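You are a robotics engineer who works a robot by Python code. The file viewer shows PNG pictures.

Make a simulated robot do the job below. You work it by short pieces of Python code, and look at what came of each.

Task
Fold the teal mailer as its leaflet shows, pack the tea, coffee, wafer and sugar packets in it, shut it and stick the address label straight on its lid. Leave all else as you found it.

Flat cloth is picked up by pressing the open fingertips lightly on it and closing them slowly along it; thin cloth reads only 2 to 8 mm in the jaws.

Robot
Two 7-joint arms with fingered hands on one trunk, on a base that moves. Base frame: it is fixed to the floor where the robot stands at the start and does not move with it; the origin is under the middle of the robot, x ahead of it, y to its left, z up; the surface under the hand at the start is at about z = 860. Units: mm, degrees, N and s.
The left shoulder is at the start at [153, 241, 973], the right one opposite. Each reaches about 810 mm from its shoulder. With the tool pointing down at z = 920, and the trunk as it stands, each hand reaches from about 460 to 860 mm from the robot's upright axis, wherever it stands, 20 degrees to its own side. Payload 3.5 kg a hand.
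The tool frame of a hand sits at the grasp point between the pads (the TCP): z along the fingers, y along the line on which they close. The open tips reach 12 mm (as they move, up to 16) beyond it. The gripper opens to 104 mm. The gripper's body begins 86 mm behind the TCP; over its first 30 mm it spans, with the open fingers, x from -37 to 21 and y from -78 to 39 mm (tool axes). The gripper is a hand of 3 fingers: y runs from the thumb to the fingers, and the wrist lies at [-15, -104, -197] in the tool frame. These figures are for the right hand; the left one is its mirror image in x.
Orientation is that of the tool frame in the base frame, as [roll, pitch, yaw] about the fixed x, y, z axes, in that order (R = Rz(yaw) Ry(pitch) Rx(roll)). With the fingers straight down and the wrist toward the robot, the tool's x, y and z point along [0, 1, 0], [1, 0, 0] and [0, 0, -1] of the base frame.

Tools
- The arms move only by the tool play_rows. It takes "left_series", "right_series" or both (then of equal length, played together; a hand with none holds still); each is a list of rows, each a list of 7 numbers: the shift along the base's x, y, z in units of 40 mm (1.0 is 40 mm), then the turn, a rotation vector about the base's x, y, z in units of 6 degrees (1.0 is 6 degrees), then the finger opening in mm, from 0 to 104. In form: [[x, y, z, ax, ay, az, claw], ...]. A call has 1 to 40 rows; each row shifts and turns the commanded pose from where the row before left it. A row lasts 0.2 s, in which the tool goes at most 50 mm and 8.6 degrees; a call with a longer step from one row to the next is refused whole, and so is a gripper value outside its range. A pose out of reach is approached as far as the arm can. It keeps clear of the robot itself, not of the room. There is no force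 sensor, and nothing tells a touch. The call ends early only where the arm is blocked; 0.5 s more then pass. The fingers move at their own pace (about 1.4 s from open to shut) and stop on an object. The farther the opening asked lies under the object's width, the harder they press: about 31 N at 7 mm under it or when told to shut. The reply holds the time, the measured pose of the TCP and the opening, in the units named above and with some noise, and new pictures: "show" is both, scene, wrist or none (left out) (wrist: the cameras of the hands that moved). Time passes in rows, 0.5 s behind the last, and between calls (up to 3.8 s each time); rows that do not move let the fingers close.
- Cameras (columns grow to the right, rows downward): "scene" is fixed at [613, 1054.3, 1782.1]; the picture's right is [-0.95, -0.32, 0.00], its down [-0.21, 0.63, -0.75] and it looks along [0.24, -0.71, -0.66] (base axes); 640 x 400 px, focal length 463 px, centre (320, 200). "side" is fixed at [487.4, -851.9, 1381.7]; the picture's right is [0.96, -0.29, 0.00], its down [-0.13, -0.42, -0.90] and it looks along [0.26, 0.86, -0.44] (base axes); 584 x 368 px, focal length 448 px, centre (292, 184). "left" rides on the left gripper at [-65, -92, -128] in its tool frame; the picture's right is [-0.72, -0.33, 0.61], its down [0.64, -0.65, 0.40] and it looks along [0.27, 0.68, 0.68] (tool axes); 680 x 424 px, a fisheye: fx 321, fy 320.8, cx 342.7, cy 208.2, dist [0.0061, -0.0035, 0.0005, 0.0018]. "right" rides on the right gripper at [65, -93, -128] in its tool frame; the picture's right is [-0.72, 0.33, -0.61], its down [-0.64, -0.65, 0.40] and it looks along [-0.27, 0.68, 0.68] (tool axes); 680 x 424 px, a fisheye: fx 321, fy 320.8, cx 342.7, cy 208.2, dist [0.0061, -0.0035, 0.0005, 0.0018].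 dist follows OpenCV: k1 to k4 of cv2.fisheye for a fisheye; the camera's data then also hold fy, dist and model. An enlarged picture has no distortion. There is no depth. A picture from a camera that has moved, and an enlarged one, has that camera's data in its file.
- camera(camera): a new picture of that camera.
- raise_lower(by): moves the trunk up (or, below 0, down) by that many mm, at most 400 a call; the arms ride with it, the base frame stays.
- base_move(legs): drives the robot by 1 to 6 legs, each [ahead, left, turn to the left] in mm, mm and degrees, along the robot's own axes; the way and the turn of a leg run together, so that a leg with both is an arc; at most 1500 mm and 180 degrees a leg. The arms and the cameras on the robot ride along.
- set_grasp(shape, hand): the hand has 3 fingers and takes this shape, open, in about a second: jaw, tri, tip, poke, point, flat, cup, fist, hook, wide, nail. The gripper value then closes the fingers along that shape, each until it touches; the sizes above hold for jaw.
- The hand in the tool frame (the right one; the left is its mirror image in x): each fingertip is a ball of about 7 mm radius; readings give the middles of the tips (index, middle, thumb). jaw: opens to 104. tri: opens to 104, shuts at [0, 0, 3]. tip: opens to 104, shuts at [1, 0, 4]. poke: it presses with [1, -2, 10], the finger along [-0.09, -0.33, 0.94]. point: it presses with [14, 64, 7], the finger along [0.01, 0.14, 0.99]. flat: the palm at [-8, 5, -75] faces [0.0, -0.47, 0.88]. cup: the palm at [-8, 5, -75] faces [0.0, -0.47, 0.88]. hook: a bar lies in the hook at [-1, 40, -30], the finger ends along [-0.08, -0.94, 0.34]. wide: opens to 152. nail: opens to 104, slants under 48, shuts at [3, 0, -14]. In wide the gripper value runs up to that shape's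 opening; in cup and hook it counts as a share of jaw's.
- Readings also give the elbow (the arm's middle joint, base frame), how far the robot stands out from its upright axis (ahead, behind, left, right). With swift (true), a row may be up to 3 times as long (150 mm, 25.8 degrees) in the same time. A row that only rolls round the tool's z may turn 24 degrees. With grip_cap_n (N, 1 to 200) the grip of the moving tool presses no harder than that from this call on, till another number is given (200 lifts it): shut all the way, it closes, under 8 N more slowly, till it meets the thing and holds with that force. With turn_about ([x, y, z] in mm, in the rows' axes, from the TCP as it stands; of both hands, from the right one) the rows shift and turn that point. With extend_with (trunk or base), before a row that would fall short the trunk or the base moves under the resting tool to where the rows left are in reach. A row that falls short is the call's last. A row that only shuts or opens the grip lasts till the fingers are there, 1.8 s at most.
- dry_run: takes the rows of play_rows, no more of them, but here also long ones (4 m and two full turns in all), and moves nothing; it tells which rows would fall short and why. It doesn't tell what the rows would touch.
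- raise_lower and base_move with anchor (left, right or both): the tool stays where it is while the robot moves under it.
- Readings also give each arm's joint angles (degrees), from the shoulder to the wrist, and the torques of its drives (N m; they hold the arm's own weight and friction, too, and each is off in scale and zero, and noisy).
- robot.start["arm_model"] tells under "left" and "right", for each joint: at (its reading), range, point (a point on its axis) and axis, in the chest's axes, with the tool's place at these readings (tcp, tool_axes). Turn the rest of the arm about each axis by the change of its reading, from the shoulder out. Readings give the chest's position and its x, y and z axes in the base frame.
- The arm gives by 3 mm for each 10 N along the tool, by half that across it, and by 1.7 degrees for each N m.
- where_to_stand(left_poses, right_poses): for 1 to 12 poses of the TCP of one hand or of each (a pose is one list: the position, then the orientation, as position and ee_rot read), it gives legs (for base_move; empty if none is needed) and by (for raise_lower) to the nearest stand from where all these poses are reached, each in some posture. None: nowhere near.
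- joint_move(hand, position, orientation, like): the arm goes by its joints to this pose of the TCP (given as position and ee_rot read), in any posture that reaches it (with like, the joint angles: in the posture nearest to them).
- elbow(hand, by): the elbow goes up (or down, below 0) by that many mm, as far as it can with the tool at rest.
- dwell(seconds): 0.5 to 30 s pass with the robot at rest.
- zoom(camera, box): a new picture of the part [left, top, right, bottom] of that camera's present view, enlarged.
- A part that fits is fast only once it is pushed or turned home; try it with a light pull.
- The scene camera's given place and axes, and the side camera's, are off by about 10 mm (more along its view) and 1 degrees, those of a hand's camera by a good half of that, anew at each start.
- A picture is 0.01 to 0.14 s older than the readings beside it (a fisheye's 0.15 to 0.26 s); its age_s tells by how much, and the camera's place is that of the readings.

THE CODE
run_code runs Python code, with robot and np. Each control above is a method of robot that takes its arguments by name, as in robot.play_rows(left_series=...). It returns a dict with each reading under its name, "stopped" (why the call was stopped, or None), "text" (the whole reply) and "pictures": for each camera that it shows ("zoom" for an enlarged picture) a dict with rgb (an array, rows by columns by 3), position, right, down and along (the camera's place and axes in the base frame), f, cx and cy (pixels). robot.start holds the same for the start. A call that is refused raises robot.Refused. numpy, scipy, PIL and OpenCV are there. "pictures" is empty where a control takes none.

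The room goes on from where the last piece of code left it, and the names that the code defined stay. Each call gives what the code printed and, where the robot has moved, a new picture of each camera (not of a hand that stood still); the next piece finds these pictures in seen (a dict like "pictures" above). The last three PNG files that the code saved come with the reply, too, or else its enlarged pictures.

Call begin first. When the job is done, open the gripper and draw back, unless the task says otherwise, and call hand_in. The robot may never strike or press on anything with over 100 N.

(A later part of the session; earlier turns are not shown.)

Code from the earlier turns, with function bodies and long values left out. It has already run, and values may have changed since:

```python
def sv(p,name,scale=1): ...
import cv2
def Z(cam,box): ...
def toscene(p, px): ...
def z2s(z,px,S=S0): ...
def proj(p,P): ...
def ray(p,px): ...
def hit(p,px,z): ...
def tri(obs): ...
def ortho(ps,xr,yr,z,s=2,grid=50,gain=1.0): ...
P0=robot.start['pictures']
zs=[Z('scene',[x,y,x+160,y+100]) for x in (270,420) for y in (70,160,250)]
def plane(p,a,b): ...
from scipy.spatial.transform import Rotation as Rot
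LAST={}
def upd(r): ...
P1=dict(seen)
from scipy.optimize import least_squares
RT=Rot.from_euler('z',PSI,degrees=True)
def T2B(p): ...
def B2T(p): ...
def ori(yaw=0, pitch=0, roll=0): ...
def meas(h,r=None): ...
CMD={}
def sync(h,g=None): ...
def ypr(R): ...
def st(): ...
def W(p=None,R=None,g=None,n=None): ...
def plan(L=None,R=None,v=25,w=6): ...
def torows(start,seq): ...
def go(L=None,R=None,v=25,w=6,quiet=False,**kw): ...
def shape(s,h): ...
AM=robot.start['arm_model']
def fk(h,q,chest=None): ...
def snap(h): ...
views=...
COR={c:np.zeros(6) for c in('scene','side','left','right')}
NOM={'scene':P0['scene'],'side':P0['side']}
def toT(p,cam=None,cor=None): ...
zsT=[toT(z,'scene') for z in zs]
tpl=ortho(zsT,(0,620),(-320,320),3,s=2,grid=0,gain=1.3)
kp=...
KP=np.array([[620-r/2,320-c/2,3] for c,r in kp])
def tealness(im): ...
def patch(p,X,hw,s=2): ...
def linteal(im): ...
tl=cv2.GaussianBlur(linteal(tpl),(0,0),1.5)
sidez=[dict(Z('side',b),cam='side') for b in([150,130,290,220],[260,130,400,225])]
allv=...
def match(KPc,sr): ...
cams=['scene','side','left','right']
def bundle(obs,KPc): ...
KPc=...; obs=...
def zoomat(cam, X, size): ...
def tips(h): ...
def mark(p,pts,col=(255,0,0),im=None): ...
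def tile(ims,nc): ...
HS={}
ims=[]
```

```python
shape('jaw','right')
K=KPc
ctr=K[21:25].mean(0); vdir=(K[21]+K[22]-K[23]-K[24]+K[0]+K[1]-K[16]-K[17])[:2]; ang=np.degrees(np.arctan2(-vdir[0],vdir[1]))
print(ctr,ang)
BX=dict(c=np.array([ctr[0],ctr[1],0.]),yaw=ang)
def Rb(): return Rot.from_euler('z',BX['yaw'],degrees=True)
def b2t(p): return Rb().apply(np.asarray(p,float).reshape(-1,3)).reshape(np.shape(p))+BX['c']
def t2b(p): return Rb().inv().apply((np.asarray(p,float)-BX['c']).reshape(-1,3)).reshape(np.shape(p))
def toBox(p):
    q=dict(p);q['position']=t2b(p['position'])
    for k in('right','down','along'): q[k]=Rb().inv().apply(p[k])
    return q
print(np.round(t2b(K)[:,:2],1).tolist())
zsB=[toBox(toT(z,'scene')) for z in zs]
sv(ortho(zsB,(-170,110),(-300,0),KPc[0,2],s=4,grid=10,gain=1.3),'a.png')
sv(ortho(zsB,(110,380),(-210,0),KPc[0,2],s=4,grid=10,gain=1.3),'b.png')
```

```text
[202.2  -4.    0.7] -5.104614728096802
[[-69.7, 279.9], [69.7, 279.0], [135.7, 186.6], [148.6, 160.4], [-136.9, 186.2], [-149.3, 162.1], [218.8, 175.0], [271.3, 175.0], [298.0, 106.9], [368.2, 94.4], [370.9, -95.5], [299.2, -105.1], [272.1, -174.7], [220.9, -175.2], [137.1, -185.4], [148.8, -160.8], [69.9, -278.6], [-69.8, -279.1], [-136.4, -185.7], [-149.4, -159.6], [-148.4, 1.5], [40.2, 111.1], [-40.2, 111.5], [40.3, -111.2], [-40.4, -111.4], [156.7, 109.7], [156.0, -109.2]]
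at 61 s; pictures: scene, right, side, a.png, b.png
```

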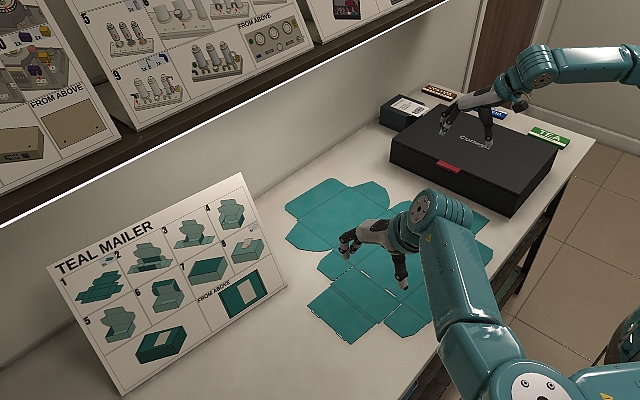

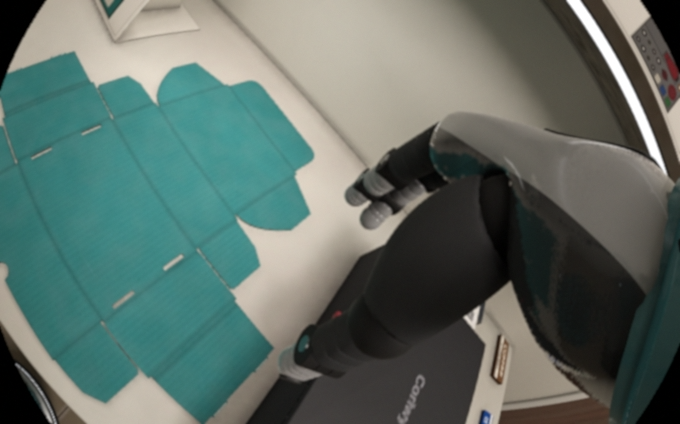

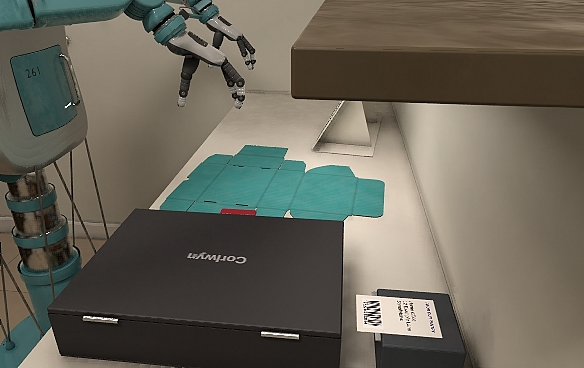

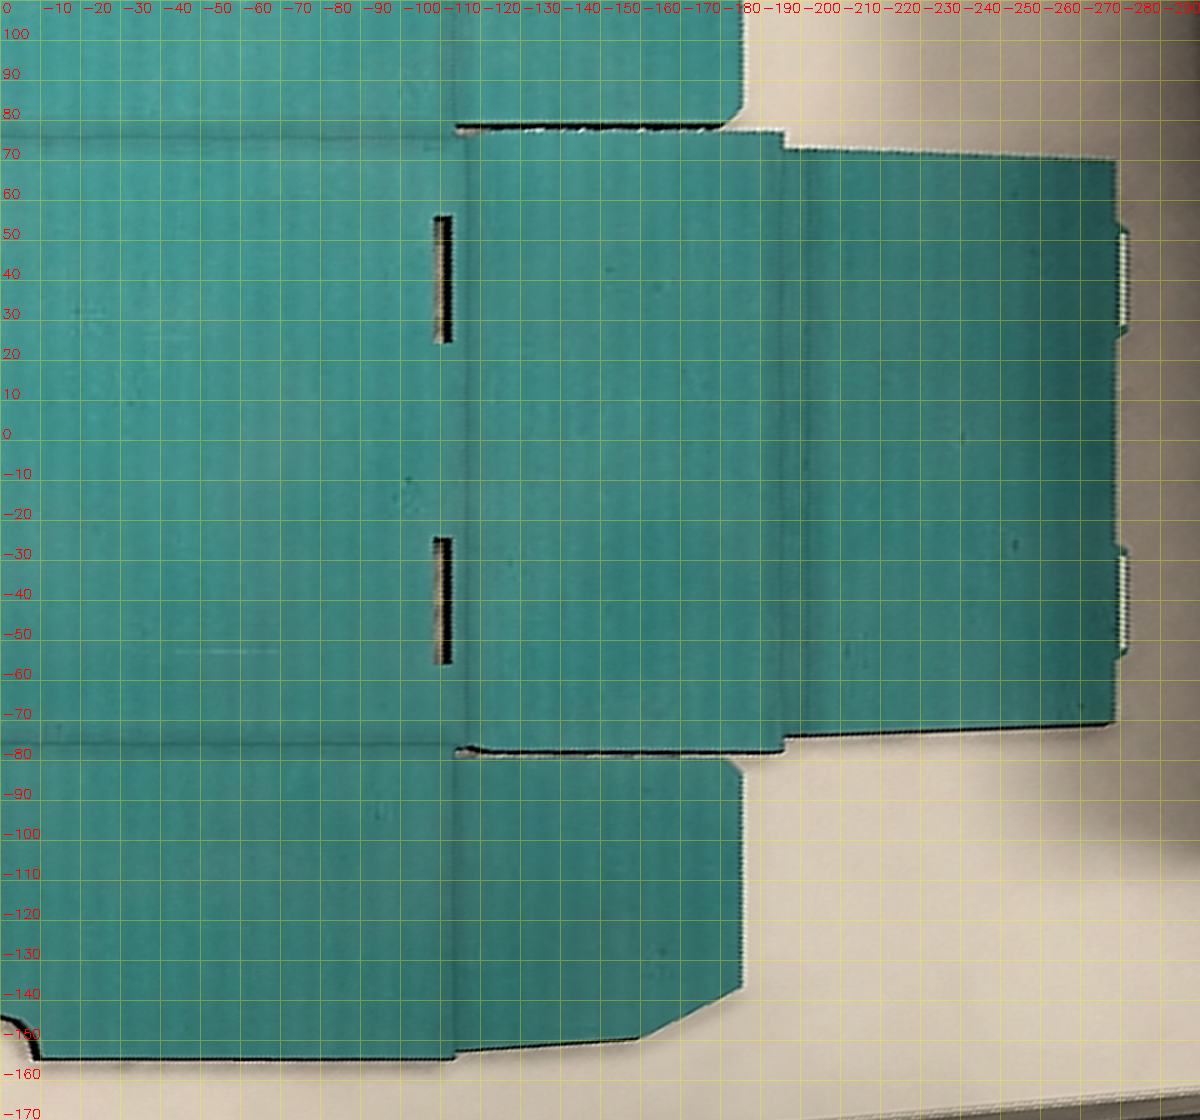

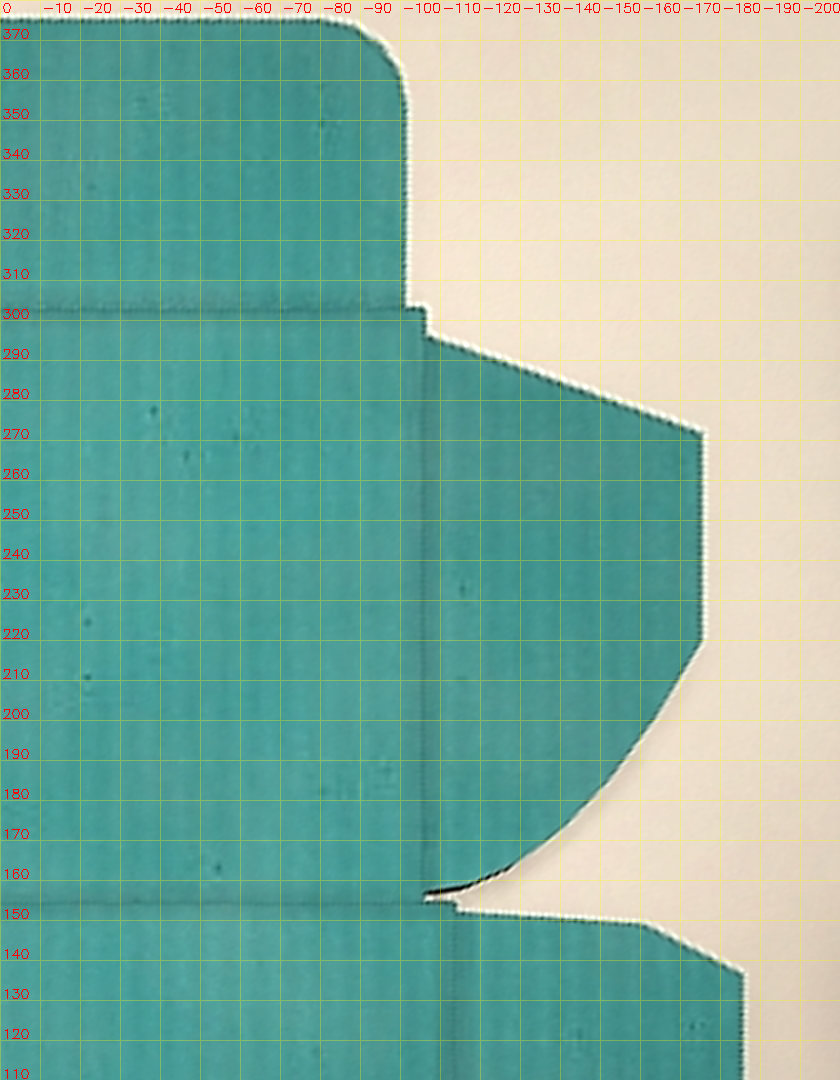

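```python
H0=1.0  # height of the board's mid plane (to be refined)
def mir(P,su=1,sv_=1): return [(su*u,sv_*v) for u,v in P]
ear=[(79,114),(79,181),(84,186),(137,186),(149.5,160),(153,114)]
wing=[(157,106),(159,119),(165,131),(175,143),(196,160),(220,175.5),(272,175.5),(296,106)]
PAN={'base':(None,None,None,[(-76,-117),(-76,117),(76,117),(76,-117)]),
 'f':('base',(-76,0),(-1,0),[(-76,-114),(-76,114),(-155,114),(-155,11),(-147,8),(-144,0),(-147,-8),(-155,-11),(-155,-114)]),
 'b':('base',(76,0),(1,0),[(76,-114),(76,114),(154.5,114),(154.5,-114)]),
 'l':('b',(154.5,0),(1,0),[(154.5,-106.5),(154.5,106.5),(303,106.5),(303,-106.5)]),
 'k':('l',(303,0),(1,0),[(303,-101.5),(303,101.5),(355,101.5),(369.5,95.5),(375.5,81),(375.5,-81),(369.5,-95.5),(355,-101.5)])}
for s,n in((1,'l'),(-1,'r')):
    PAN['ef'+n]=('f',(0,114*s),(0,s),mir(ear,-1,s));PAN['eb'+n]=('b',(0,114*s),(0,s),mir(ear,1,s))
    PAN['s'+n]=('base',(0,117*s),(0,s),mir([(-77.5,117),(-77.5,196),(77.5,196),(77.5,117)],1,s))
    PAN['t'+n]=('s'+n,(0,196*s),(0,s),mir([(-73.5,196),(-73.5,202),(73.5,202),(73.5,196)],1,s))
    PAN['i'+n]=('t'+n,(0,202*s),(0,s),mir([(-73.3,202),(-70,279),(-54,279),(-52,282.5),(-28,282.5),(-26,279),(26,279),(28,282.5),(52,282.5),(54,279),(70,279),(73.3,202)],1,s))
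    PAN['w'+n]=('l',(0,106*s),(0,s),mir(wing,1,s))
ANG={k:0. for k in PAN if k!='base'}
def ptf(n,A=None):
    A=A or ANG;par,o,d,_=PAN[n]
    if par is None: return np.eye(3),np.array([0,0,H0])
    R,t=ptf(par,A);o=np.array([*o,0.]);Ri=Rot.from_rotvec(np.cross([*d,0],[0,0,1.])*np.radians(A[n])).as_matrix()
    return R@Ri,R@(o-Ri@o)+t
def pp(n,P,**kw):
    # point(s) (u,v[,w]) of the flat blank on panel n -> table frame; w>0 is the inner side
    P=np.array(P,float)
    if P.shape[-1]==2: P=np.concatenate([P,np.zeros(P.shape[:-1]+(1,))],-1)
    R,t=ptf(n,{**ANG,**kw});return b2t(P@R.T+t)
def pline(im,p,P,col,closed=True):
    P=np.array(P,float);Q=np.vstack([P,P[:1]]) if closed else P
    D=np.vstack([np.linspace(a,b,8) for a,b in zip(Q[:-1],Q[1:])])
    if ((D-p['position'])@p['along']).min()<5: return
    cv2.polylines(im,[np.clip(np.round(proj(p,D)*8),-1e5,1e5).astype(np.int32)],False,col,1,cv2.LINE_AA,3)
def overlay(p,sc=1,only=None,gain=1.2,**kw):
    q=dict(p)
    im=np.clip(p['rgb']*gain,0,255).astype(np.uint8)
    if sc!=1:
        im=cv2.resize(im,None,fx=sc,fy=sc,interpolation=cv2.INTER_CUBIC);q['f']=p['f']*sc;q['fy']=p.get('fy',p['f'])*sc;q['cx']=(p['cx']+.5)*sc-.5;q['cy']=(p['cy']+.5)*sc-.5
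    ov=im.copy()
    for n in(only or PAN): pline(ov,q,pp(n,PAN[n][3],**kw),(255,60,60))
    for s in(1,-1):
        for t in(1,-1): pline(ov,q,pp('base',mir([(24,108.5),(56,108.5),(56,113),(24,113)],s,t)),(255,255,0))
    return cv2.addWeighted(im,.35,ov,.65,0)
def tq(h): return np.array(LAST[h+'_joint torques'])
# probe the table with the left hand, left of the blank
go(L=W([70,330,120],ori(-45),70),R=W([150,-200,260],ori(10)),v=35,w=7)
go(L=W([70,330,22]),v=15)
for zc in np.arange(18,3,-1.5):
    go(L=W([70,330,zc]),quiet=True)
    p,R=meas('left');print(zc,p,tips('left')[:,2],np.array(LAST['left_fingertips'])[:,1:].ravel(),tq('left'))
go(L=W([70,330,40]),v=15)
```

```text
L [ 71.4 329.7 120.9] ypr [-45.1   0.1   0. ] gap 65.0 jaw | err [ 1.4 -0.3  0.9] 0.1deg | q [  89   72 -102   98  104  -39  -29]
R [ 150.6 -200.6  260.6] ypr [9.8 0.3 0. ] gap 97.3 jaw | err [ 0.6 -0.6  0.6] 0.4deg | q [105  47 -96 104  68 -65  54]
L [ 70.4 329.7  21.9] ypr [-45.1  -0.    0. ] gap 69.5 jaw | err [ 0.4 -0.3 -0.1] 0.1deg | q [  75   65 -103   88  109  -27  -40]
R [ 150.7 -200.2  260.6] ypr [9.8 0.2 0. ] gap 97.3 jaw | err [ 0.7 -0.2  0.6] 0.3deg | q [104  47 -96 103  68 -65  54]
18.0 [ 72.  330.2  18.6] [14.2 15.  16.2] [ 41.6   4.4  41.6   3.6 -42.4   2.4] [11.   2.7  5.8  1.   0.2  0.5 -0. ]
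16.5 [ 72.7 329.7  16.9] [12.5 13.3 14.5] [ 41.6   4.4  41.6   3.6 -42.4   2.4] [10.6  2.5  6.   0.7  0.3  0.4 -0.1]
15.0 [ 71.6 329.9  14.3] [ 9.9 10.7 11.9] [ 41.6   4.4  41.6   3.6 -42.4   2.4] [10.6  2.6  5.8  0.7  0.3  0.5 -0. ]
13.5 [ 70.9 331.5  12.6] [ 8.2  9.  10.2] [ 41.6   4.4  41.6   3.6 -42.4   2.4] [11.   3.6  5.5  1.4  0.2  0.5  0. ]
12.0 [ 69.9 330.4  11.8] [7.4 8.2 9.4] [ 41.6   4.4  41.6   3.6 -42.4   2.4] [ 9.9  2.9  5.7  0.5  0.2  0.3 -0.1]
10.5 [ 70.2 330.1  12. ] [7.8 8.7 9.4] [ 41.6   4.4  41.6   3.6 -42.4   2.4] [ 8.6  3.1  4.6  0.8  0.2  0.1 -0.1]
9.0 [ 71.2 331.8  12.5] [8.4 9.2 8.7] [ 41.6   4.4  41.6   3.6 -43.8   3.5] [ 9.7  2.6  4.4 -0.2 -0.2  0.2 -0. ]
7.5 [ 70.7 331.2  10.8] [6.9 6.1 7.3] [ 33.4   3.8  36.7   4.7 -34.6   3.6] [ 7.6  1.6  3.   0.4 -0.1  0.2 -0.1]
6.0 [ 74.  331.2  11.1] [7.  7.5 8.2] [ 38.7   4.1  40.3   3.7 -35.4   2.8] [ 4.9  3.8  1.9  0.1 -0.4 -0.3 -0.2]
4.5 [ 74.1 331.1  10.9] [7.1 8.1 7. ] [ 39.4   4.1  41.6   3.2 -38.    3.6] [ 4.7  3.   0.6  0.7 -0.4 -0.7 -0.2]
L [ 71.7 332.   38.6] ypr [-45.   -0.    0.2] gap 68.1 jaw | err [ 1.7  2.  -1.4] 0.2deg | q [  79   66 -104   90  108  -28  -38]
R [ 150.1 -200.4  261.2] ypr [9.8 0.2 0. ] gap 97.3 jaw | err [ 0.1 -0.4  1.2] 0.3deg | q [105  47 -96 104  68 -65  54]
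at 76 s; pictures: scene, right, left, side
```

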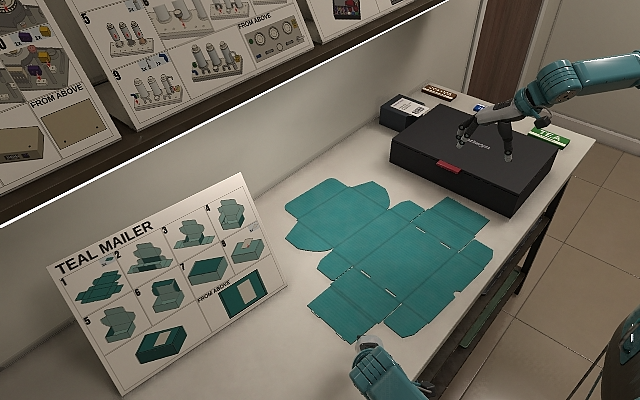

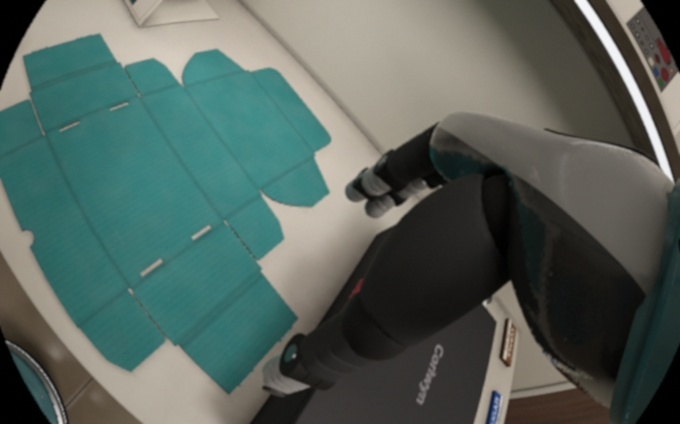

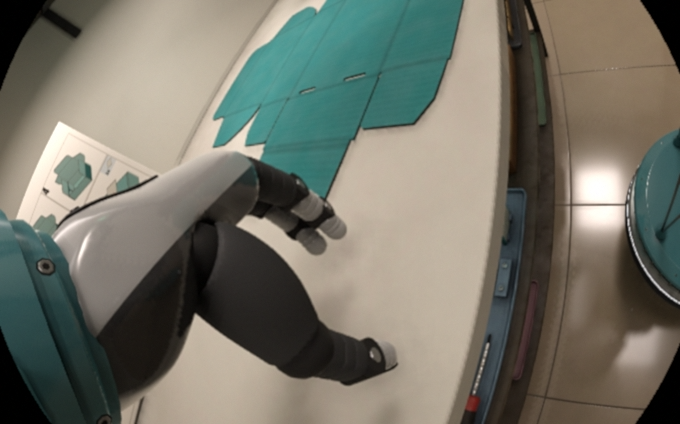

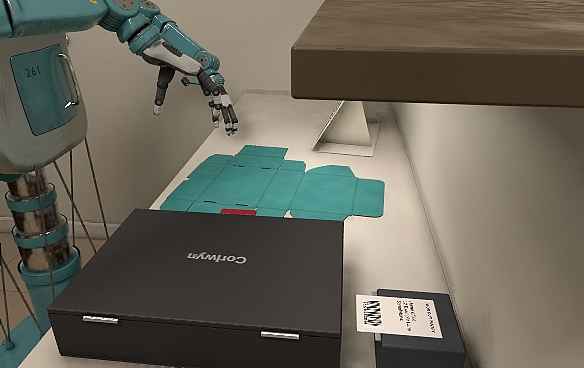

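```python
extra=[]
for key,ti,px in [(('point',None),0,(417,289)),(('poke',None),0,(300,297)),(('jaw',104),2,(182,297)),(('nail',48),1,(280,200)),(('wide',None),2,(128,265))]:
    z,(p,R),ft=HS[key]
    raw=dict(z);raw.update({k:NOM['side'][k] for k in('position','right','down','along')})
    extra.append((raw,p+R.apply(ft[ti]),np.array(px,float)))
def bundle(obs,KPc,z=2.3):
    byv={}
    for vi,ki,px in obs: byv.setdefault(vi,[]).append((ki,px))
    def un(x): return {c:x[6*i:6*i+6] for i,c in enumerate(cams)},np.c_[x[24:].reshape(-1,2),np.full(len(kp),z)]
    def res(x):
        cor,K=un(x);out=[]
        for vi,l in byv.items():
            p=toT(allv[vi],cor=cor);ks=[k for k,_ in l];e=(proj(p,K[ks])-np.array([q for _,q in l]))
            out.append((e*np.linalg.norm(K[ks]-p['position'],axis=1)[:,None]/p['f']).ravel()/0.6)
        for raw,X,px in extra:
            p=toT(raw,cor=cor);out.append((proj(p,X)-px)*np.linalg.norm(X-p['position'])/p['f']/0.8)
        out.append(x[:24]/np.array([10,10,20,1,1,1]*2+[5,5,8,.6,.6,.6]*2))
        return np.concatenate(out)
    x0=np.r_[np.concatenate([COR[c] for c in cams]),KPc[:,:2].ravel()]
    s=least_squares(res,x0,loss='soft_l1');cor,K=un(s.x);print('n',len(obs),'rms',np.sqrt(np.mean(s.fun**2))*.6,'med',np.median(abs(s.fun))*.6,s.fun[-34:-24])
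    return cor,K
cor,KPc=bundle(obs,KPc);COR.update(cor)
for c in cams: print(c,np.round(COR[c],2).tolist())
K=KPc;ctr=K[21:25].mean(0); vdir=(K[21]+K[22]-K[23]-K[24]+K[0]+K[1]-K[16]-K[17])[:2]
BX.update(c=np.array([ctr[0],ctr[1],0.]),yaw=np.degrees(np.arctan2(-vdir[0],vdir[1])));H0=1.5;print(BX,t2b(K)[[0,1,16,17,9]])
# hand capsules in the right tool frame
def ik2(a,b,l1,l2,sgn):
    d=b-a;L=min(np.linalg.norm(d),l1+l2-1e-3);x=(l1*l1-l2*l2+L*L)/(2*L);hh=np.sqrt(max(l1*l1-x*x,0));e=d/np.linalg.norm(d)
    n=np.array([0,e[2],-e[1]]);n/=np.linalg.norm(n);return a+e*x+sgn*hh*n
def chain(pts,rs): return [(np.array(a,float),np.array(b,float),r) for a,b,r in zip(pts[:-1],pts[1:],rs)]
def handcaps(shp,g):
    C=[]
    MI,MM,TB=(14,26,-85),(-14,26,-85),(6,-36,-94)
    if shp in('jaw','wide','tri'):
        G=[0,40,104,152];f=lambda *v:np.interp(g,G,v)
        P=lambda x:(x,f(27,48,60,74),f(-28,-32,-41,-65));D=lambda x:(x,f(14,39,64,85),f(-2,-3,-11,-32));Tp=lambda x:(x,f(6,27,59,83),f(4,4,3.5,-13))
        C+=chain([MI,P(10),D(7),Tp(6)],[10,9,7.5])+chain([MM,P(-12),D(-11),Tp(-11)],[10,9,7.5])
        C+=chain([TB,(2,f(-31,-42,-47,-52),f(-51,-54,-55,-58)),(0,f(-13,-39,-55,-70),f(-18,-15,-16,-23)),(0,f(-6,-28,-59.5,-83),f(2,3,2,-15))],[15,10,7.5])
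    elif shp=='nail':
        G=[0,25,48];f=lambda *v:np.interp(g,G,v)
        C+=chain([MI,(8,f(35,46,52),f(-33,-37,-41)),(3,f(17,34,44),-16),(2,f(4,20.6,30.6),-14)],[10,9,8])+chain([MM,(-12,28,-27),(-10,-2,-29),(-9,-4,-48)],[10,9,8])
        C+=chain([TB,(2,f(-52,-52,-52),-55),(1,f(-30,-44,-56),-17),(1,f(-7,-20.4,-32),-14.5)],[15,10,8])
    elif shp=='point':
        C+=chain([MI,(13,43,-36),(13,52,-12),(13,59,3.4)],[10,9,7.5])+chain([MM,(-12,18,-28),(-10,-11,-39),(-10,-7,-58)],[10,9,8])+chain([TB,(10,-22,-56),(16,12,-36),(18,31,-27)],[15,10,8])
    elif shp=='poke':
        C+=chain([MI,(8,14,-36),(4,4,-11),(2.6,0,3.3)],[10,9,7.5])+chain([MM,(-12,29,-27),(-10,-2,-28),(-9,-3,-48)],[10,9,8])+chain([TB,(4,-53,-55),(6,-22,-26),(6.6,-3,-41)],[15,10,8])
    elif shp=='flat':
        C+=chain([MI,(12,62,-52),(12,83,-33),(11.5,95,-23)],[10,9,7.5])+chain([MM,(-12,71,-52),(-11,95,-31),(-11,106,-20)],[10,9,7.5])+chain([TB,(25,-2,-80),(35,35,-60),(41,57,-47)],[14,10,8])
    elif shp=='hook':
        C+=chain([MI,(11,55,-44),(9,47,-20),(8,33,-16)],[10,9,7.5])+chain([MM,(-12,63,-42),(-11,52,-14),(-11,37,-10.4)],[10,9,7.5])+chain([TB,(28,-4,-78),(42,30,-55),(49,49,-41)],[14,10,8])
    for x in(-18,4): C+=chain([(x-3,-65,-132),(x,-20,-113),(x,18,-92)],[21,17])
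    C+=chain([(-15,-90,-160),(-15,-104,-197)],[40])+chain([(30,-95,-150),(65,-93,-134)],[20])
    return C
def handpts(h,p,R,shp,g):
    P=[];r=[];idx=[]
    for i,(a,b,rr) in enumerate(handcaps(shp,g)):
        n=max(2,int(np.linalg.norm(b-a)/5));P.append(np.linspace(a,b,n));r+=[rr]*n;idx+=[i]*n
    P=np.vstack(P)
    if h=='left': P=P*[-1,1,1]
    return R.apply(P)+p,np.array(r),np.array(idx)
def drawhand(im,p,h,pose=None,shp=None,g=None,col=(0,255,0)):
    pos,R=pose or meas(h);P,r,_=handpts(h,pos,R,shp or LAST[h+'_shape'],LAST[h+'_finger_gap'] if g is None else g)
    m=np.zeros(im.shape[:2],np.uint8)
    for X,rr in zip(P,r):
        uv=proj(p,X);cv2.circle(m,(int(uv[0]),int(uv[1])),int(rr*p['f']/((X-p['position'])@p['along'])),255,-1)
    cs,_=cv2.findContours(m,cv2.RETR_LIST,cv2.CHAIN_APPROX_NONE);cv2.drawContours(im,cs,-1,col,1);return im
ims=[]
for key in[('jaw',104),('jaw',0),('nail',48),('point',None),('flat',None),('hook',None)]:
    z,pose,ft=HS[key];raw=dict(z);raw.update({k:NOM['side'][k] for k in('position','right','down','along')});z=toT(raw)
    ims.append(drawhand(z['rgb'].copy(),z,'right',pose,key[0],key[1] or 0))
sv(tile(ims,3),'a.png')
z=zoomat('scene',[150,-150,330],700);sv(drawhand(z['rgb'].copy(),z,'right'),'b.png')
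z=zoomat('right',CMD['left'][0]+[-30,30,120],500);sv(drawhand(z['rgb'].copy(),z,'left'),'c.png')
```

```text
n 386 rms 0.9588223342200406 med 0.5191933939432843 [ 0.5 -1.4  0.  -1.8 -1.1 -2.3  0.5  0.6 -0.2 -1.5]
scene [7.14, 4.73, 36.85, 0.39, -0.05, 0.61]
side [0.11, -5.35, 4.13, 0.06, -0.3, -0.25]
left [-0.71, -7.79, -0.64, 0.66, 0.08, 0.0]
right [4.44, 4.09, 12.34, 0.08, -0.48, 0.25]
{'c': array([202.4,  -3.9,   0. ]), 'yaw': np.float64(-5.132383902852343)} [[ -69.6  279.5    2.3]
 [  69.7  278.8    2.3]
 [  69.8 -278.4    2.3]
 [ -69.7 -278.8    2.3]
 [ 368.1   94.5    2.3]]
Traceback (most recent call last):
  File "code16", line 74, in <module>
    z=zoomat('right',CMD['left'][0]+[-30,30,120],500);sv(drawhand(z['rgb'].copy(),z,'left'),'c.png')
                                                         ~~~~~~~~^^^^^^^^^^^^^^^^^^^^^^^^^^
  File "code16", line 66, in drawhand
    uv=proj(p,X);cv2.circle(m,(int(uv[0]),int(uv[1])),int(rr*p['f']/((X-p['position'])@p['along'])),255,-1)
                 ~~~~~~~~~~^^^^^^^^^^^^^^^^^^^^^^^^^^^^^^^^^^^^^^^^^^^^^^^^^^^^^^^^^^^^^^^^^^^^^^^^^^^^^^^^
cv2.error: OpenCV(4.12.0) /io/opencv/modules/imgproc/src/drawing.cpp:1912: error: (-215:Assertion failed) radius >= 0 && thickness <= MAX_THICKNESS && 0 <= shift && shift <= XY_SHIFT in function 'circle'
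at 78 s; pictures: a.png, b.png
```

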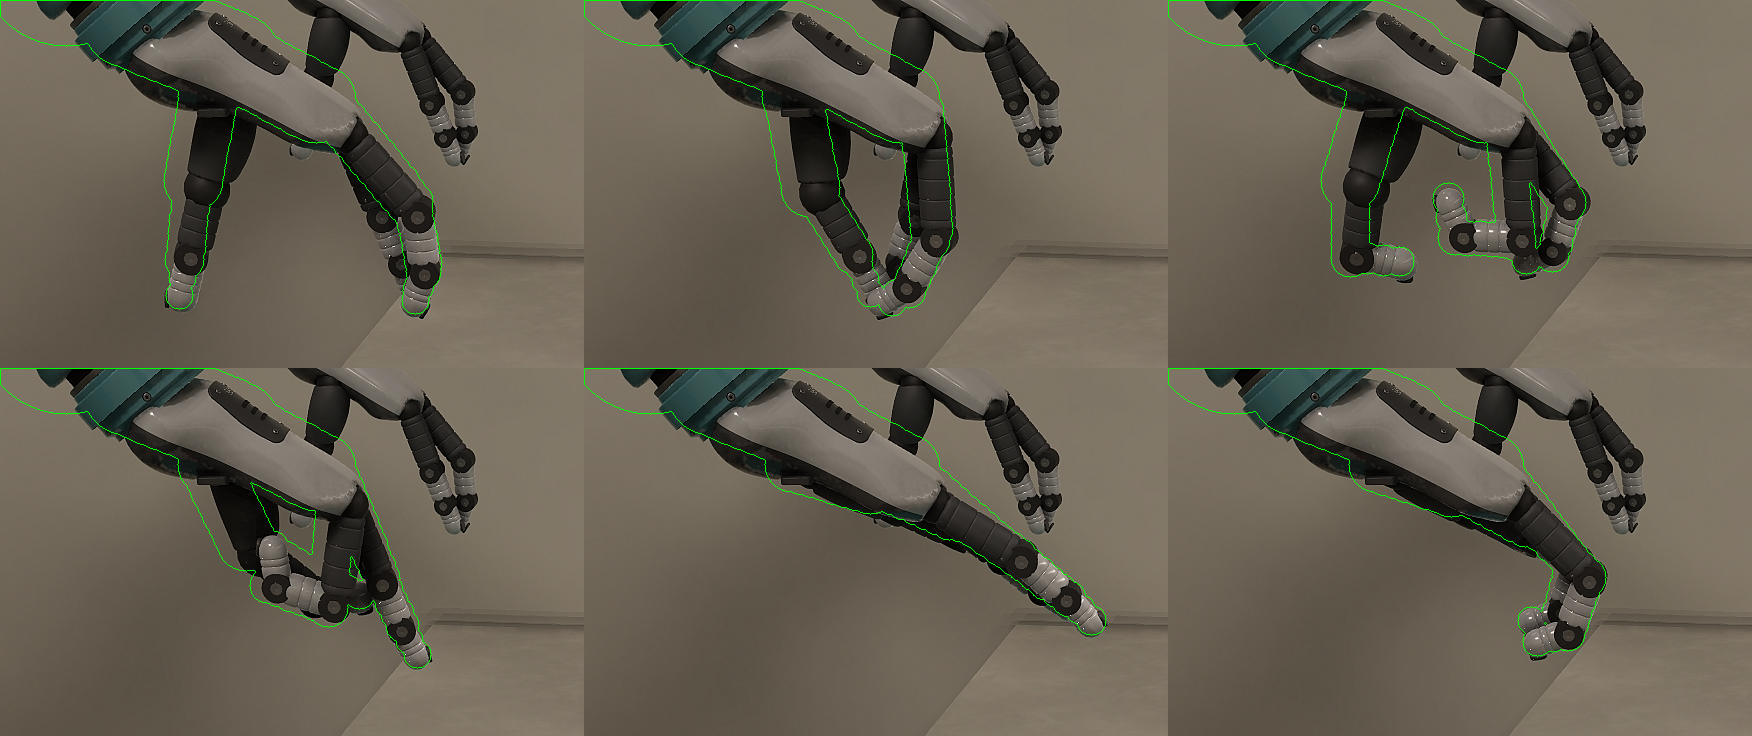

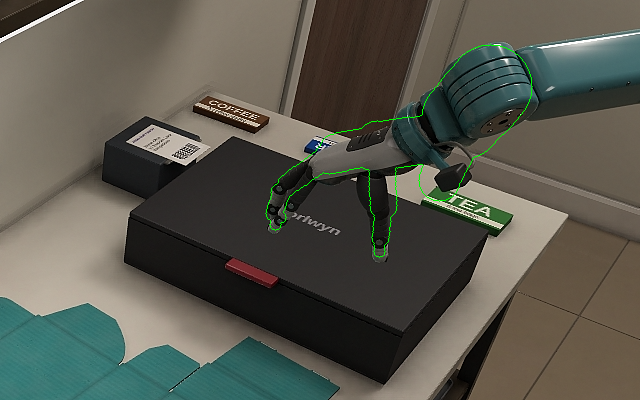

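```python
import inspect
_hc=handcaps
def handcaps(shp,g):
    out=[]
    for a,b,r in _hc(shp,g):
        a=a.copy();b=b.copy()
        for P in(a,b):
            if np.allclose(P,(6,-36,-94)): P[1]+=9
            elif abs(P[0]-2)<2.1 and P[1]<-25 and -60<P[2]<-50: P[1]+=5
            elif P[2]<-90 and r in(21,17): P[2]+=7
        out.append((a,b,r))
    return out
def dry(L=None,R=None,v=45,w=8):
    seq=plan(L,R,v,w);a={h+'_series':torows(CMD[h],s[:40]) for h,s in seq.items()}
    r=robot.dry_run(**a);print(r['text'][:900])
def bo(yaw=0,pitch=0,roll=0): return Rb()*ori(yaw,pitch,roll)
go(L=[W([70,330,120]),W(b2t([20,50,100]),bo(-80),70)],v=30)
go(L=W(b2t([20,50,22])),v=15)
go(L=W(b2t([20,50,9.5])),v=4)
print(tq('left'),LAST['left_fingertips'])
BX.update(c=np.array([200,36,0.]),yaw=0)
go(L=W(b2t([20,50,9.5]),bo(-80)),v=5,w=1)
print(tq('left'),LAST['left_fingertips'])
pr=toT(snap('right'));sv(overlay(pr,2),'a.png')
```

```text
L [209.4  72.5 100. ] ypr [-81.4   0.2   0.3] gap 68.2 jaw | err [-17.4  28.4   0. ] 3.7deg | q [ 82  -1 -86   9 121 -70 -82]
R [ 150.1 -199.7  260.6] ypr [9.8 0.2 0. ] gap 97.3 jaw | err [0.1 0.3 0.6] 0.3deg | q [105  47 -96 103  68 -65  54]
L [208.5  72.1  96.6] ypr [-81.5  -0.    0.3] gap 68.2 jaw | err [-18.2  28.1  74.6] 3.6deg | q [ 82   1 -88  13 122 -68 -81]
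R [ 149.8 -201.6  259.8] ypr [9.8 0.2 0. ] gap 97.3 jaw | err [-0.2 -1.6 -0.2] 0.3deg | q [104  47 -96 103  68 -65  54]
L [205.8  73.7  83.1] ypr [-81.5   0.1   0.3] gap 68.2 jaw | err [-20.9  29.6  73.6] 3.6deg | q [ 80   0 -86  12 121 -67 -82]
R [ 150.1 -201.3  259.4] ypr [9.8 0.2 0. ] gap 97.3 jaw | err [ 0.1 -1.3 -0.6] 0.3deg | q [104  47 -96 103  68 -65  54]
[18.4 -1.   2.2  0.9  0.5 -0.1  0.1] [[-6.0, 42.2, 4.5], [11.3, 41.7, 2.6], [-0.1, -42.8, 2.7]]
L [201.8 116.2  81.2] ypr [-75.9  -0.    0.3] gap 68.2 jaw | err [-18.2  30.2  71.7] 4.1deg | q [ 80  17 -89  38 119 -59 -69]
R [ 149.8 -201.3  259.9] ypr [9.8 0.2 0. ] gap 97.3 jaw | err [-0.2 -1.3 -0.1] 0.3deg | q [104  47 -96 103  68 -65  54]
[17.8  0.6  4.4  1.5  0.4  0.2  0. ] [[-6.0, 42.2, 4.5], [11.3, 41.7, 2.6], [-0.1, -42.8, 2.7]]
at 89 s; pictures: scene, left, side, a.png
```

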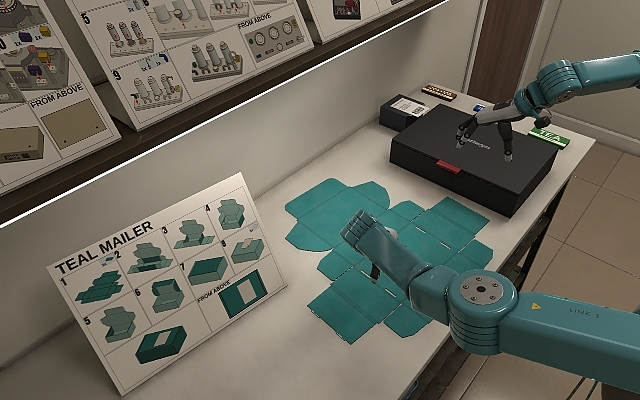

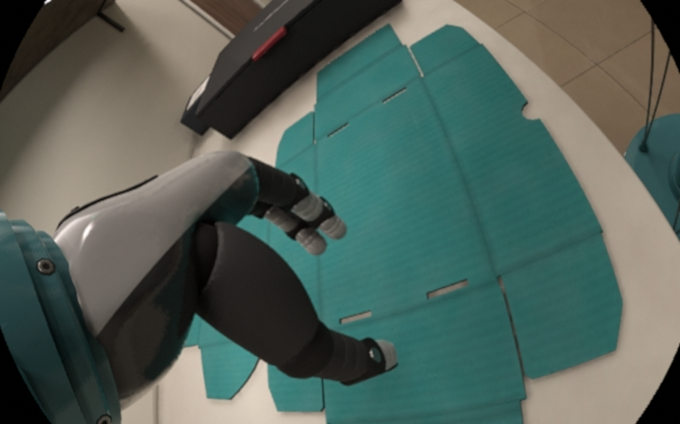

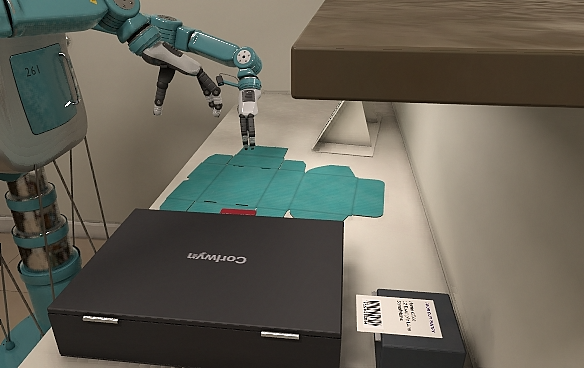

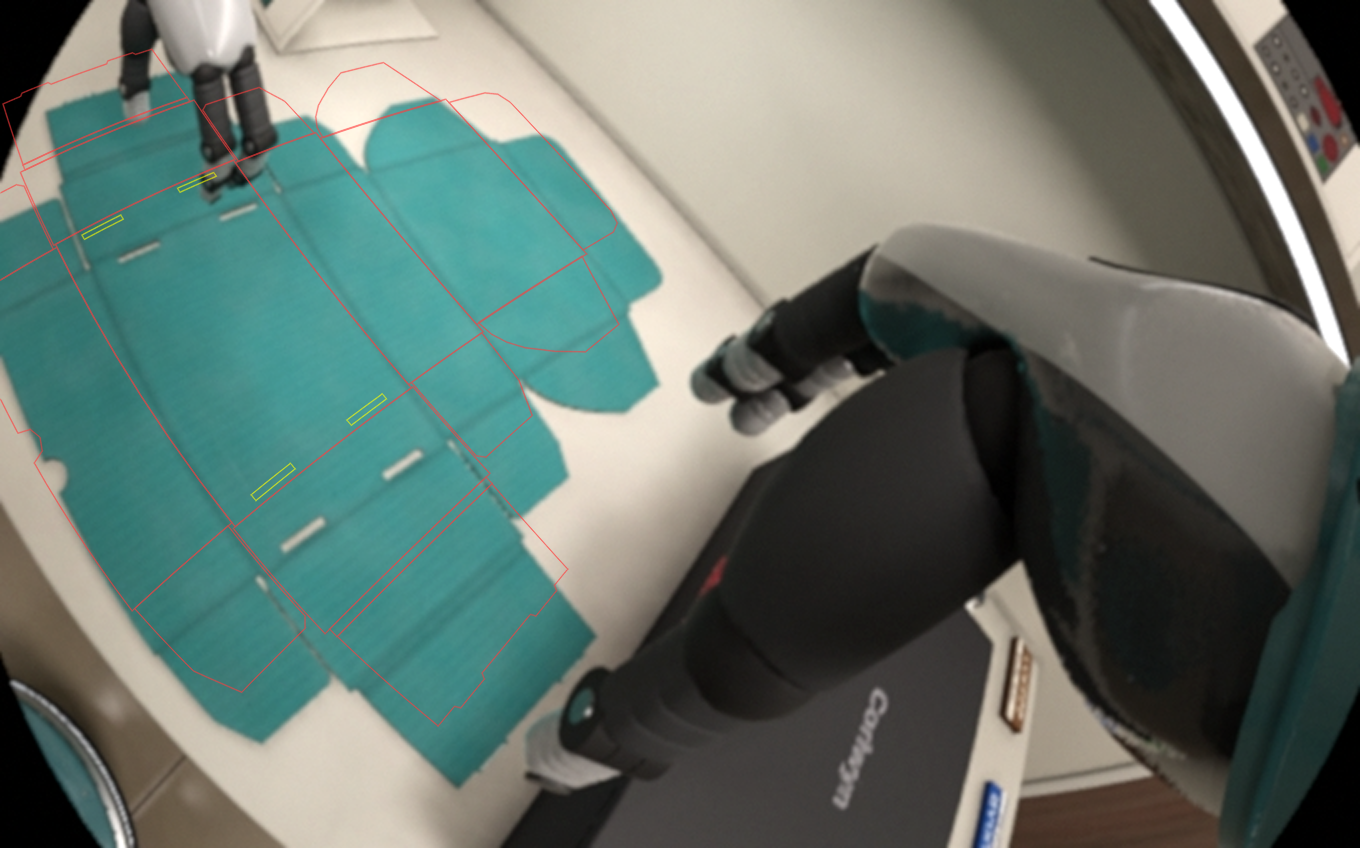

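```python
BX.update(c=np.array([202.4,-3.9,0.]),yaw=-5.13)
sync('left')
BASEKEYS=None
def go(L=None,R=None,v=25,w=6,quiet=False,tol=9,**kw):
    seq=plan(L,R,v,w);N=len(next(iter(seq.values())))
    for i in range(0,N,40):
        a={h+'_series':torows(CMD[h],s[i:i+40]) for h,s in seq.items()}
        r=upd(robot.play_rows(**a,**kw))
        for h,s in seq.items(): CMD[h]=list(s[i:i+40][-1])
        extra_=[l for l in r['text'].split('\n') if not l.startswith(('time','left_','right_','trunk travel','robot x','stands','chest','left joints','right joints','taken'))]
        if extra_: print('NOTE',extra_)
        bad=[h for h in seq if np.linalg.norm(meas(h)[0]-CMD[h][0])>tol or np.degrees((meas(h)[1]*CMD[h][1].inv()).magnitude())>5]
        if r['stopped'] or bad or any('short' in l for l in extra_):
            print('STOPPED:',r['stopped'],bad); st()
            for h in seq: sync(h)
            raise RuntimeError('stopped')
    if not quiet: st()
    return r
go(L=W([150,160,200],ori(-50)),R=W([130,-180,250],ori(10)))
r=upd(robot.base_move(legs=[[70,30,-0.9]]));print(r['stopped'])
r=upd(robot.raise_lower(by=-50));print(r['stopped'],r['robot x, y, heading'],B2T(r['chest position']))
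sync('left');sync('right');st()
def ik(h,p,R,q0=None,chest=None,wq=0.02):
    q0=np.array(LAST[h+'_joint angles'] if q0 is None else q0,float);lo,hi=np.array(AM[h]['range']).T
    Rm=R.as_matrix()
    def res(q):
        pp_,RR,_,_=fk(h,q,chest);return np.r_[pp_-p,np.degrees(Rot.from_matrix(RR@Rm.T).as_rotvec())*3,(q-q0)*wq]
    s=least_squares(res,np.clip(q0,lo+1,hi-1),bounds=(lo,hi));return s.x,np.linalg.norm(s.fun[:6])
for p,o in[((220,90,10),(-90,0,0)),((300,90,10),(-90,0,0)),((40,60,10),(0,30,0)),((380,200,10),(-45,0,0)),((300,200,200),(-90,40,0)),((200,280,10),(-90,30,0)),((200,-60,50),(-90,0,0)),((200,150,50),(45,0,0))]:
    q,e=ik('left',np.array(p),ori(*o));print(p,o,q,round(e,1))
```

```text
L [149.8 158.6 202.3] ypr [-50.1   0.2   0. ] gap 68.2 jaw | err [-0.2 -1.4  2.3] 0.2deg | q [ 102   44 -105   89  101  -44   -9]
R [ 128.7 -181.8  250.2] ypr [9.8 0.2 0. ] gap 97.3 jaw | err [-1.3 -1.8  0.2] 0.3deg | q [104  46 -97 109  65 -67  60]
None
None [172.0, 440.1, -23.3] [-297.2   16.9  370.2]
L [220.9 180.9 152.9] ypr [-51.2   0.1  -0.1] gap 68.2 jaw | err [0. 0. 0.] 0.0deg | q [ 74  43 -61  92  79 -67  -8]
R [ 192.5 -159.3  201.1] ypr [8.9 0.3 0.2] gap 97.1 jaw | err [0. 0. 0.] 0.0deg | q [ 77  43 -60 112  53 -87  50]
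(220, 90, 10) (-90, 0, 0) [ 66.6  17.1 -62.   55.4  89.7 -69.6 -64.7] 0.0
(300, 90, 10) (-90, 0, 0) [ 77.4  -1.5 -55.1  11.5  89.7 -68.4 -89.2] 21.1
(40, 60, 10) (0, 30, 0) [ 30.   24.1 -85.7 123.2 -41.5 -94.3  81.1] 0.0
(380, 200, 10) (-45, 0, 0) [ 77.2   6.8 -56.8  11.4  86.7 -46.8 -56. ] 22.1
(300, 200, 200) (-90, 40, 0) [ 83.6  17.5 -32.3  11.5 110.9 -94.8 -96.3] 20.7
(200, 280, 10) (-90, 30, 0) [  65.2   24.8  -35.5   12.2  107.5  -97.5 -115.6] 2.4
(200, -60, 50) (-90, 0, 0) [ 72.3  -0.7 -66.5  50.3  84.3 -65.7 -50. ] 0.0
(200, 150, 50) (45, 0, 0) [  60.8   17.5  -65.1   92.    18.5 -110.4   97.7] 0.0
at 96 s; pictures: scene, right, left, side
```

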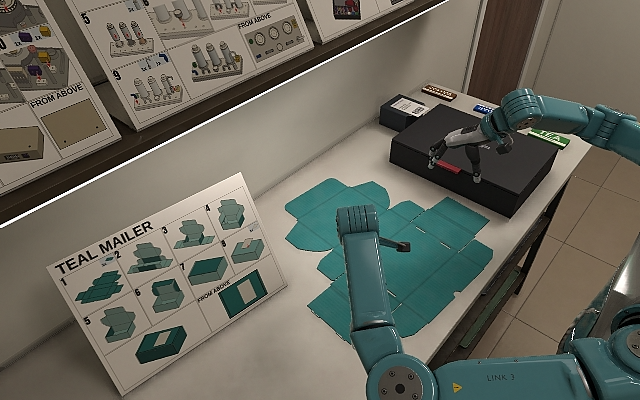

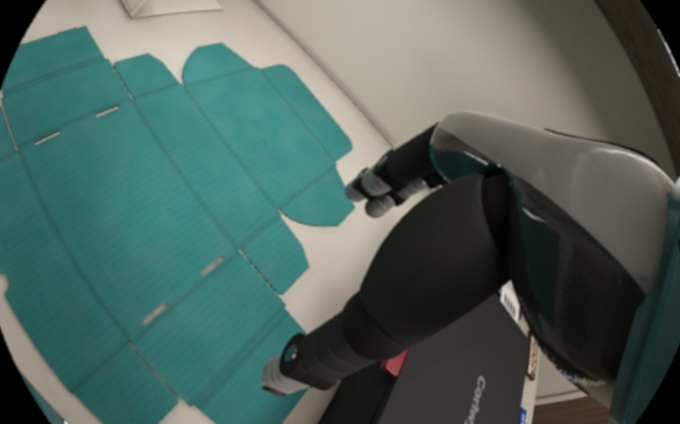

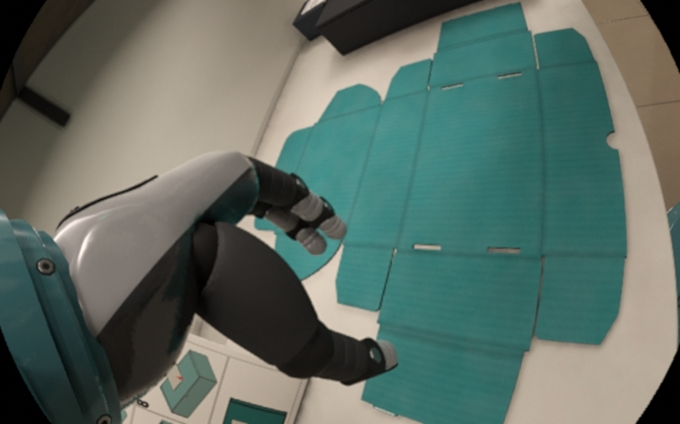

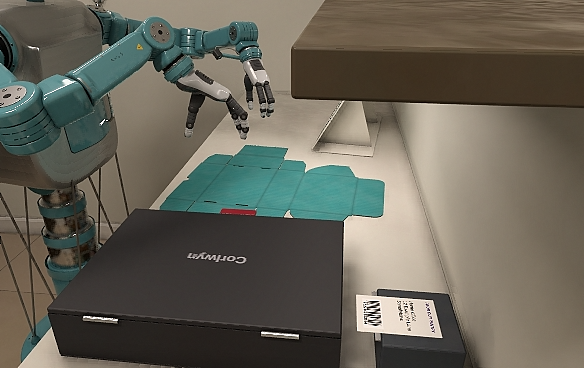

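```python
go(L=W(b2t([15,50,60]),bo(-65),70),R=W([120,-170,220],ori(10)),v=25)
go(L=W(b2t([15,50,22])),v=15,quiet=True);print(tq('left'))
go(L=W(b2t([15,50,9.5])),v=4)
print(tq('left'),LAST['left_fingertips'])
BX.update(c=np.array([115,25,0.]),yaw=0)
go(L=W(b2t([15,50,9.5]),bo(-65)),v=6,w=1)
print(tq('left'),LAST['left_fingertips'])
pr=toT(snap('right'));sv(overlay(pr,2),'a.png')
```

```text
L [219.7  47.2  60.2] ypr [-69.7  -0.    0.4] gap 68.2 jaw | err [-2.2  2.6  0.2] 0.6deg | q [ 70  21 -67  74  77 -61 -25]
R [ 124.  -168.3  217.3] ypr [10.  -0.  -0.2] gap 97.1 jaw | err [ 4.   1.7 -2.7] 0.2deg | q [ 76  50 -56 129  58 -94  57]
[15.2  0.1  5.4  3.1  0.3  0.5 -0. ]
L [223.3  41.6  14.5] ypr [-70.    0.6   0.2] gap 68.2 jaw | err [ 1.4 -3.   5. ] 0.6deg | q [ 66  18 -67  68  77 -56 -31]
R [ 123.3 -168.1  217.3] ypr [10.1 -0.  -0.2] gap 97.1 jaw | err [ 3.3  1.9 -2.7] 0.2deg | q [ 76  50 -56 129  58 -94  57]
[11.2  0.2  3.1  2.  -0.3  0.  -0.1] [[-6.0, 42.2, 4.5], [10.2, 40.3, 3.5], [-0.8, -43.7, 3.9]]
L [131.2  74.   14.9] ypr [-65.    0.3   0.4] gap 69.1 jaw | err [ 1.2 -1.   5.4] 0.5deg | q [ 59  35 -70 101  63 -55  -6]
R [ 123.7 -168.4  217.3] ypr [10.1 -0.  -0.2] gap 97.1 jaw | err [ 3.7  1.6 -2.7] 0.2deg | q [ 77  50 -56 129  58 -94  57]
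[ 7.2  2.2  1.8  1.8  0.5 -1.   0. ] [[-5.9, 41.4, 3.4], [11.4, 44.2, 3.8], [2.8, -39.8, 3.7]]
at 107 s; pictures: scene, right, left, side, a.png
```

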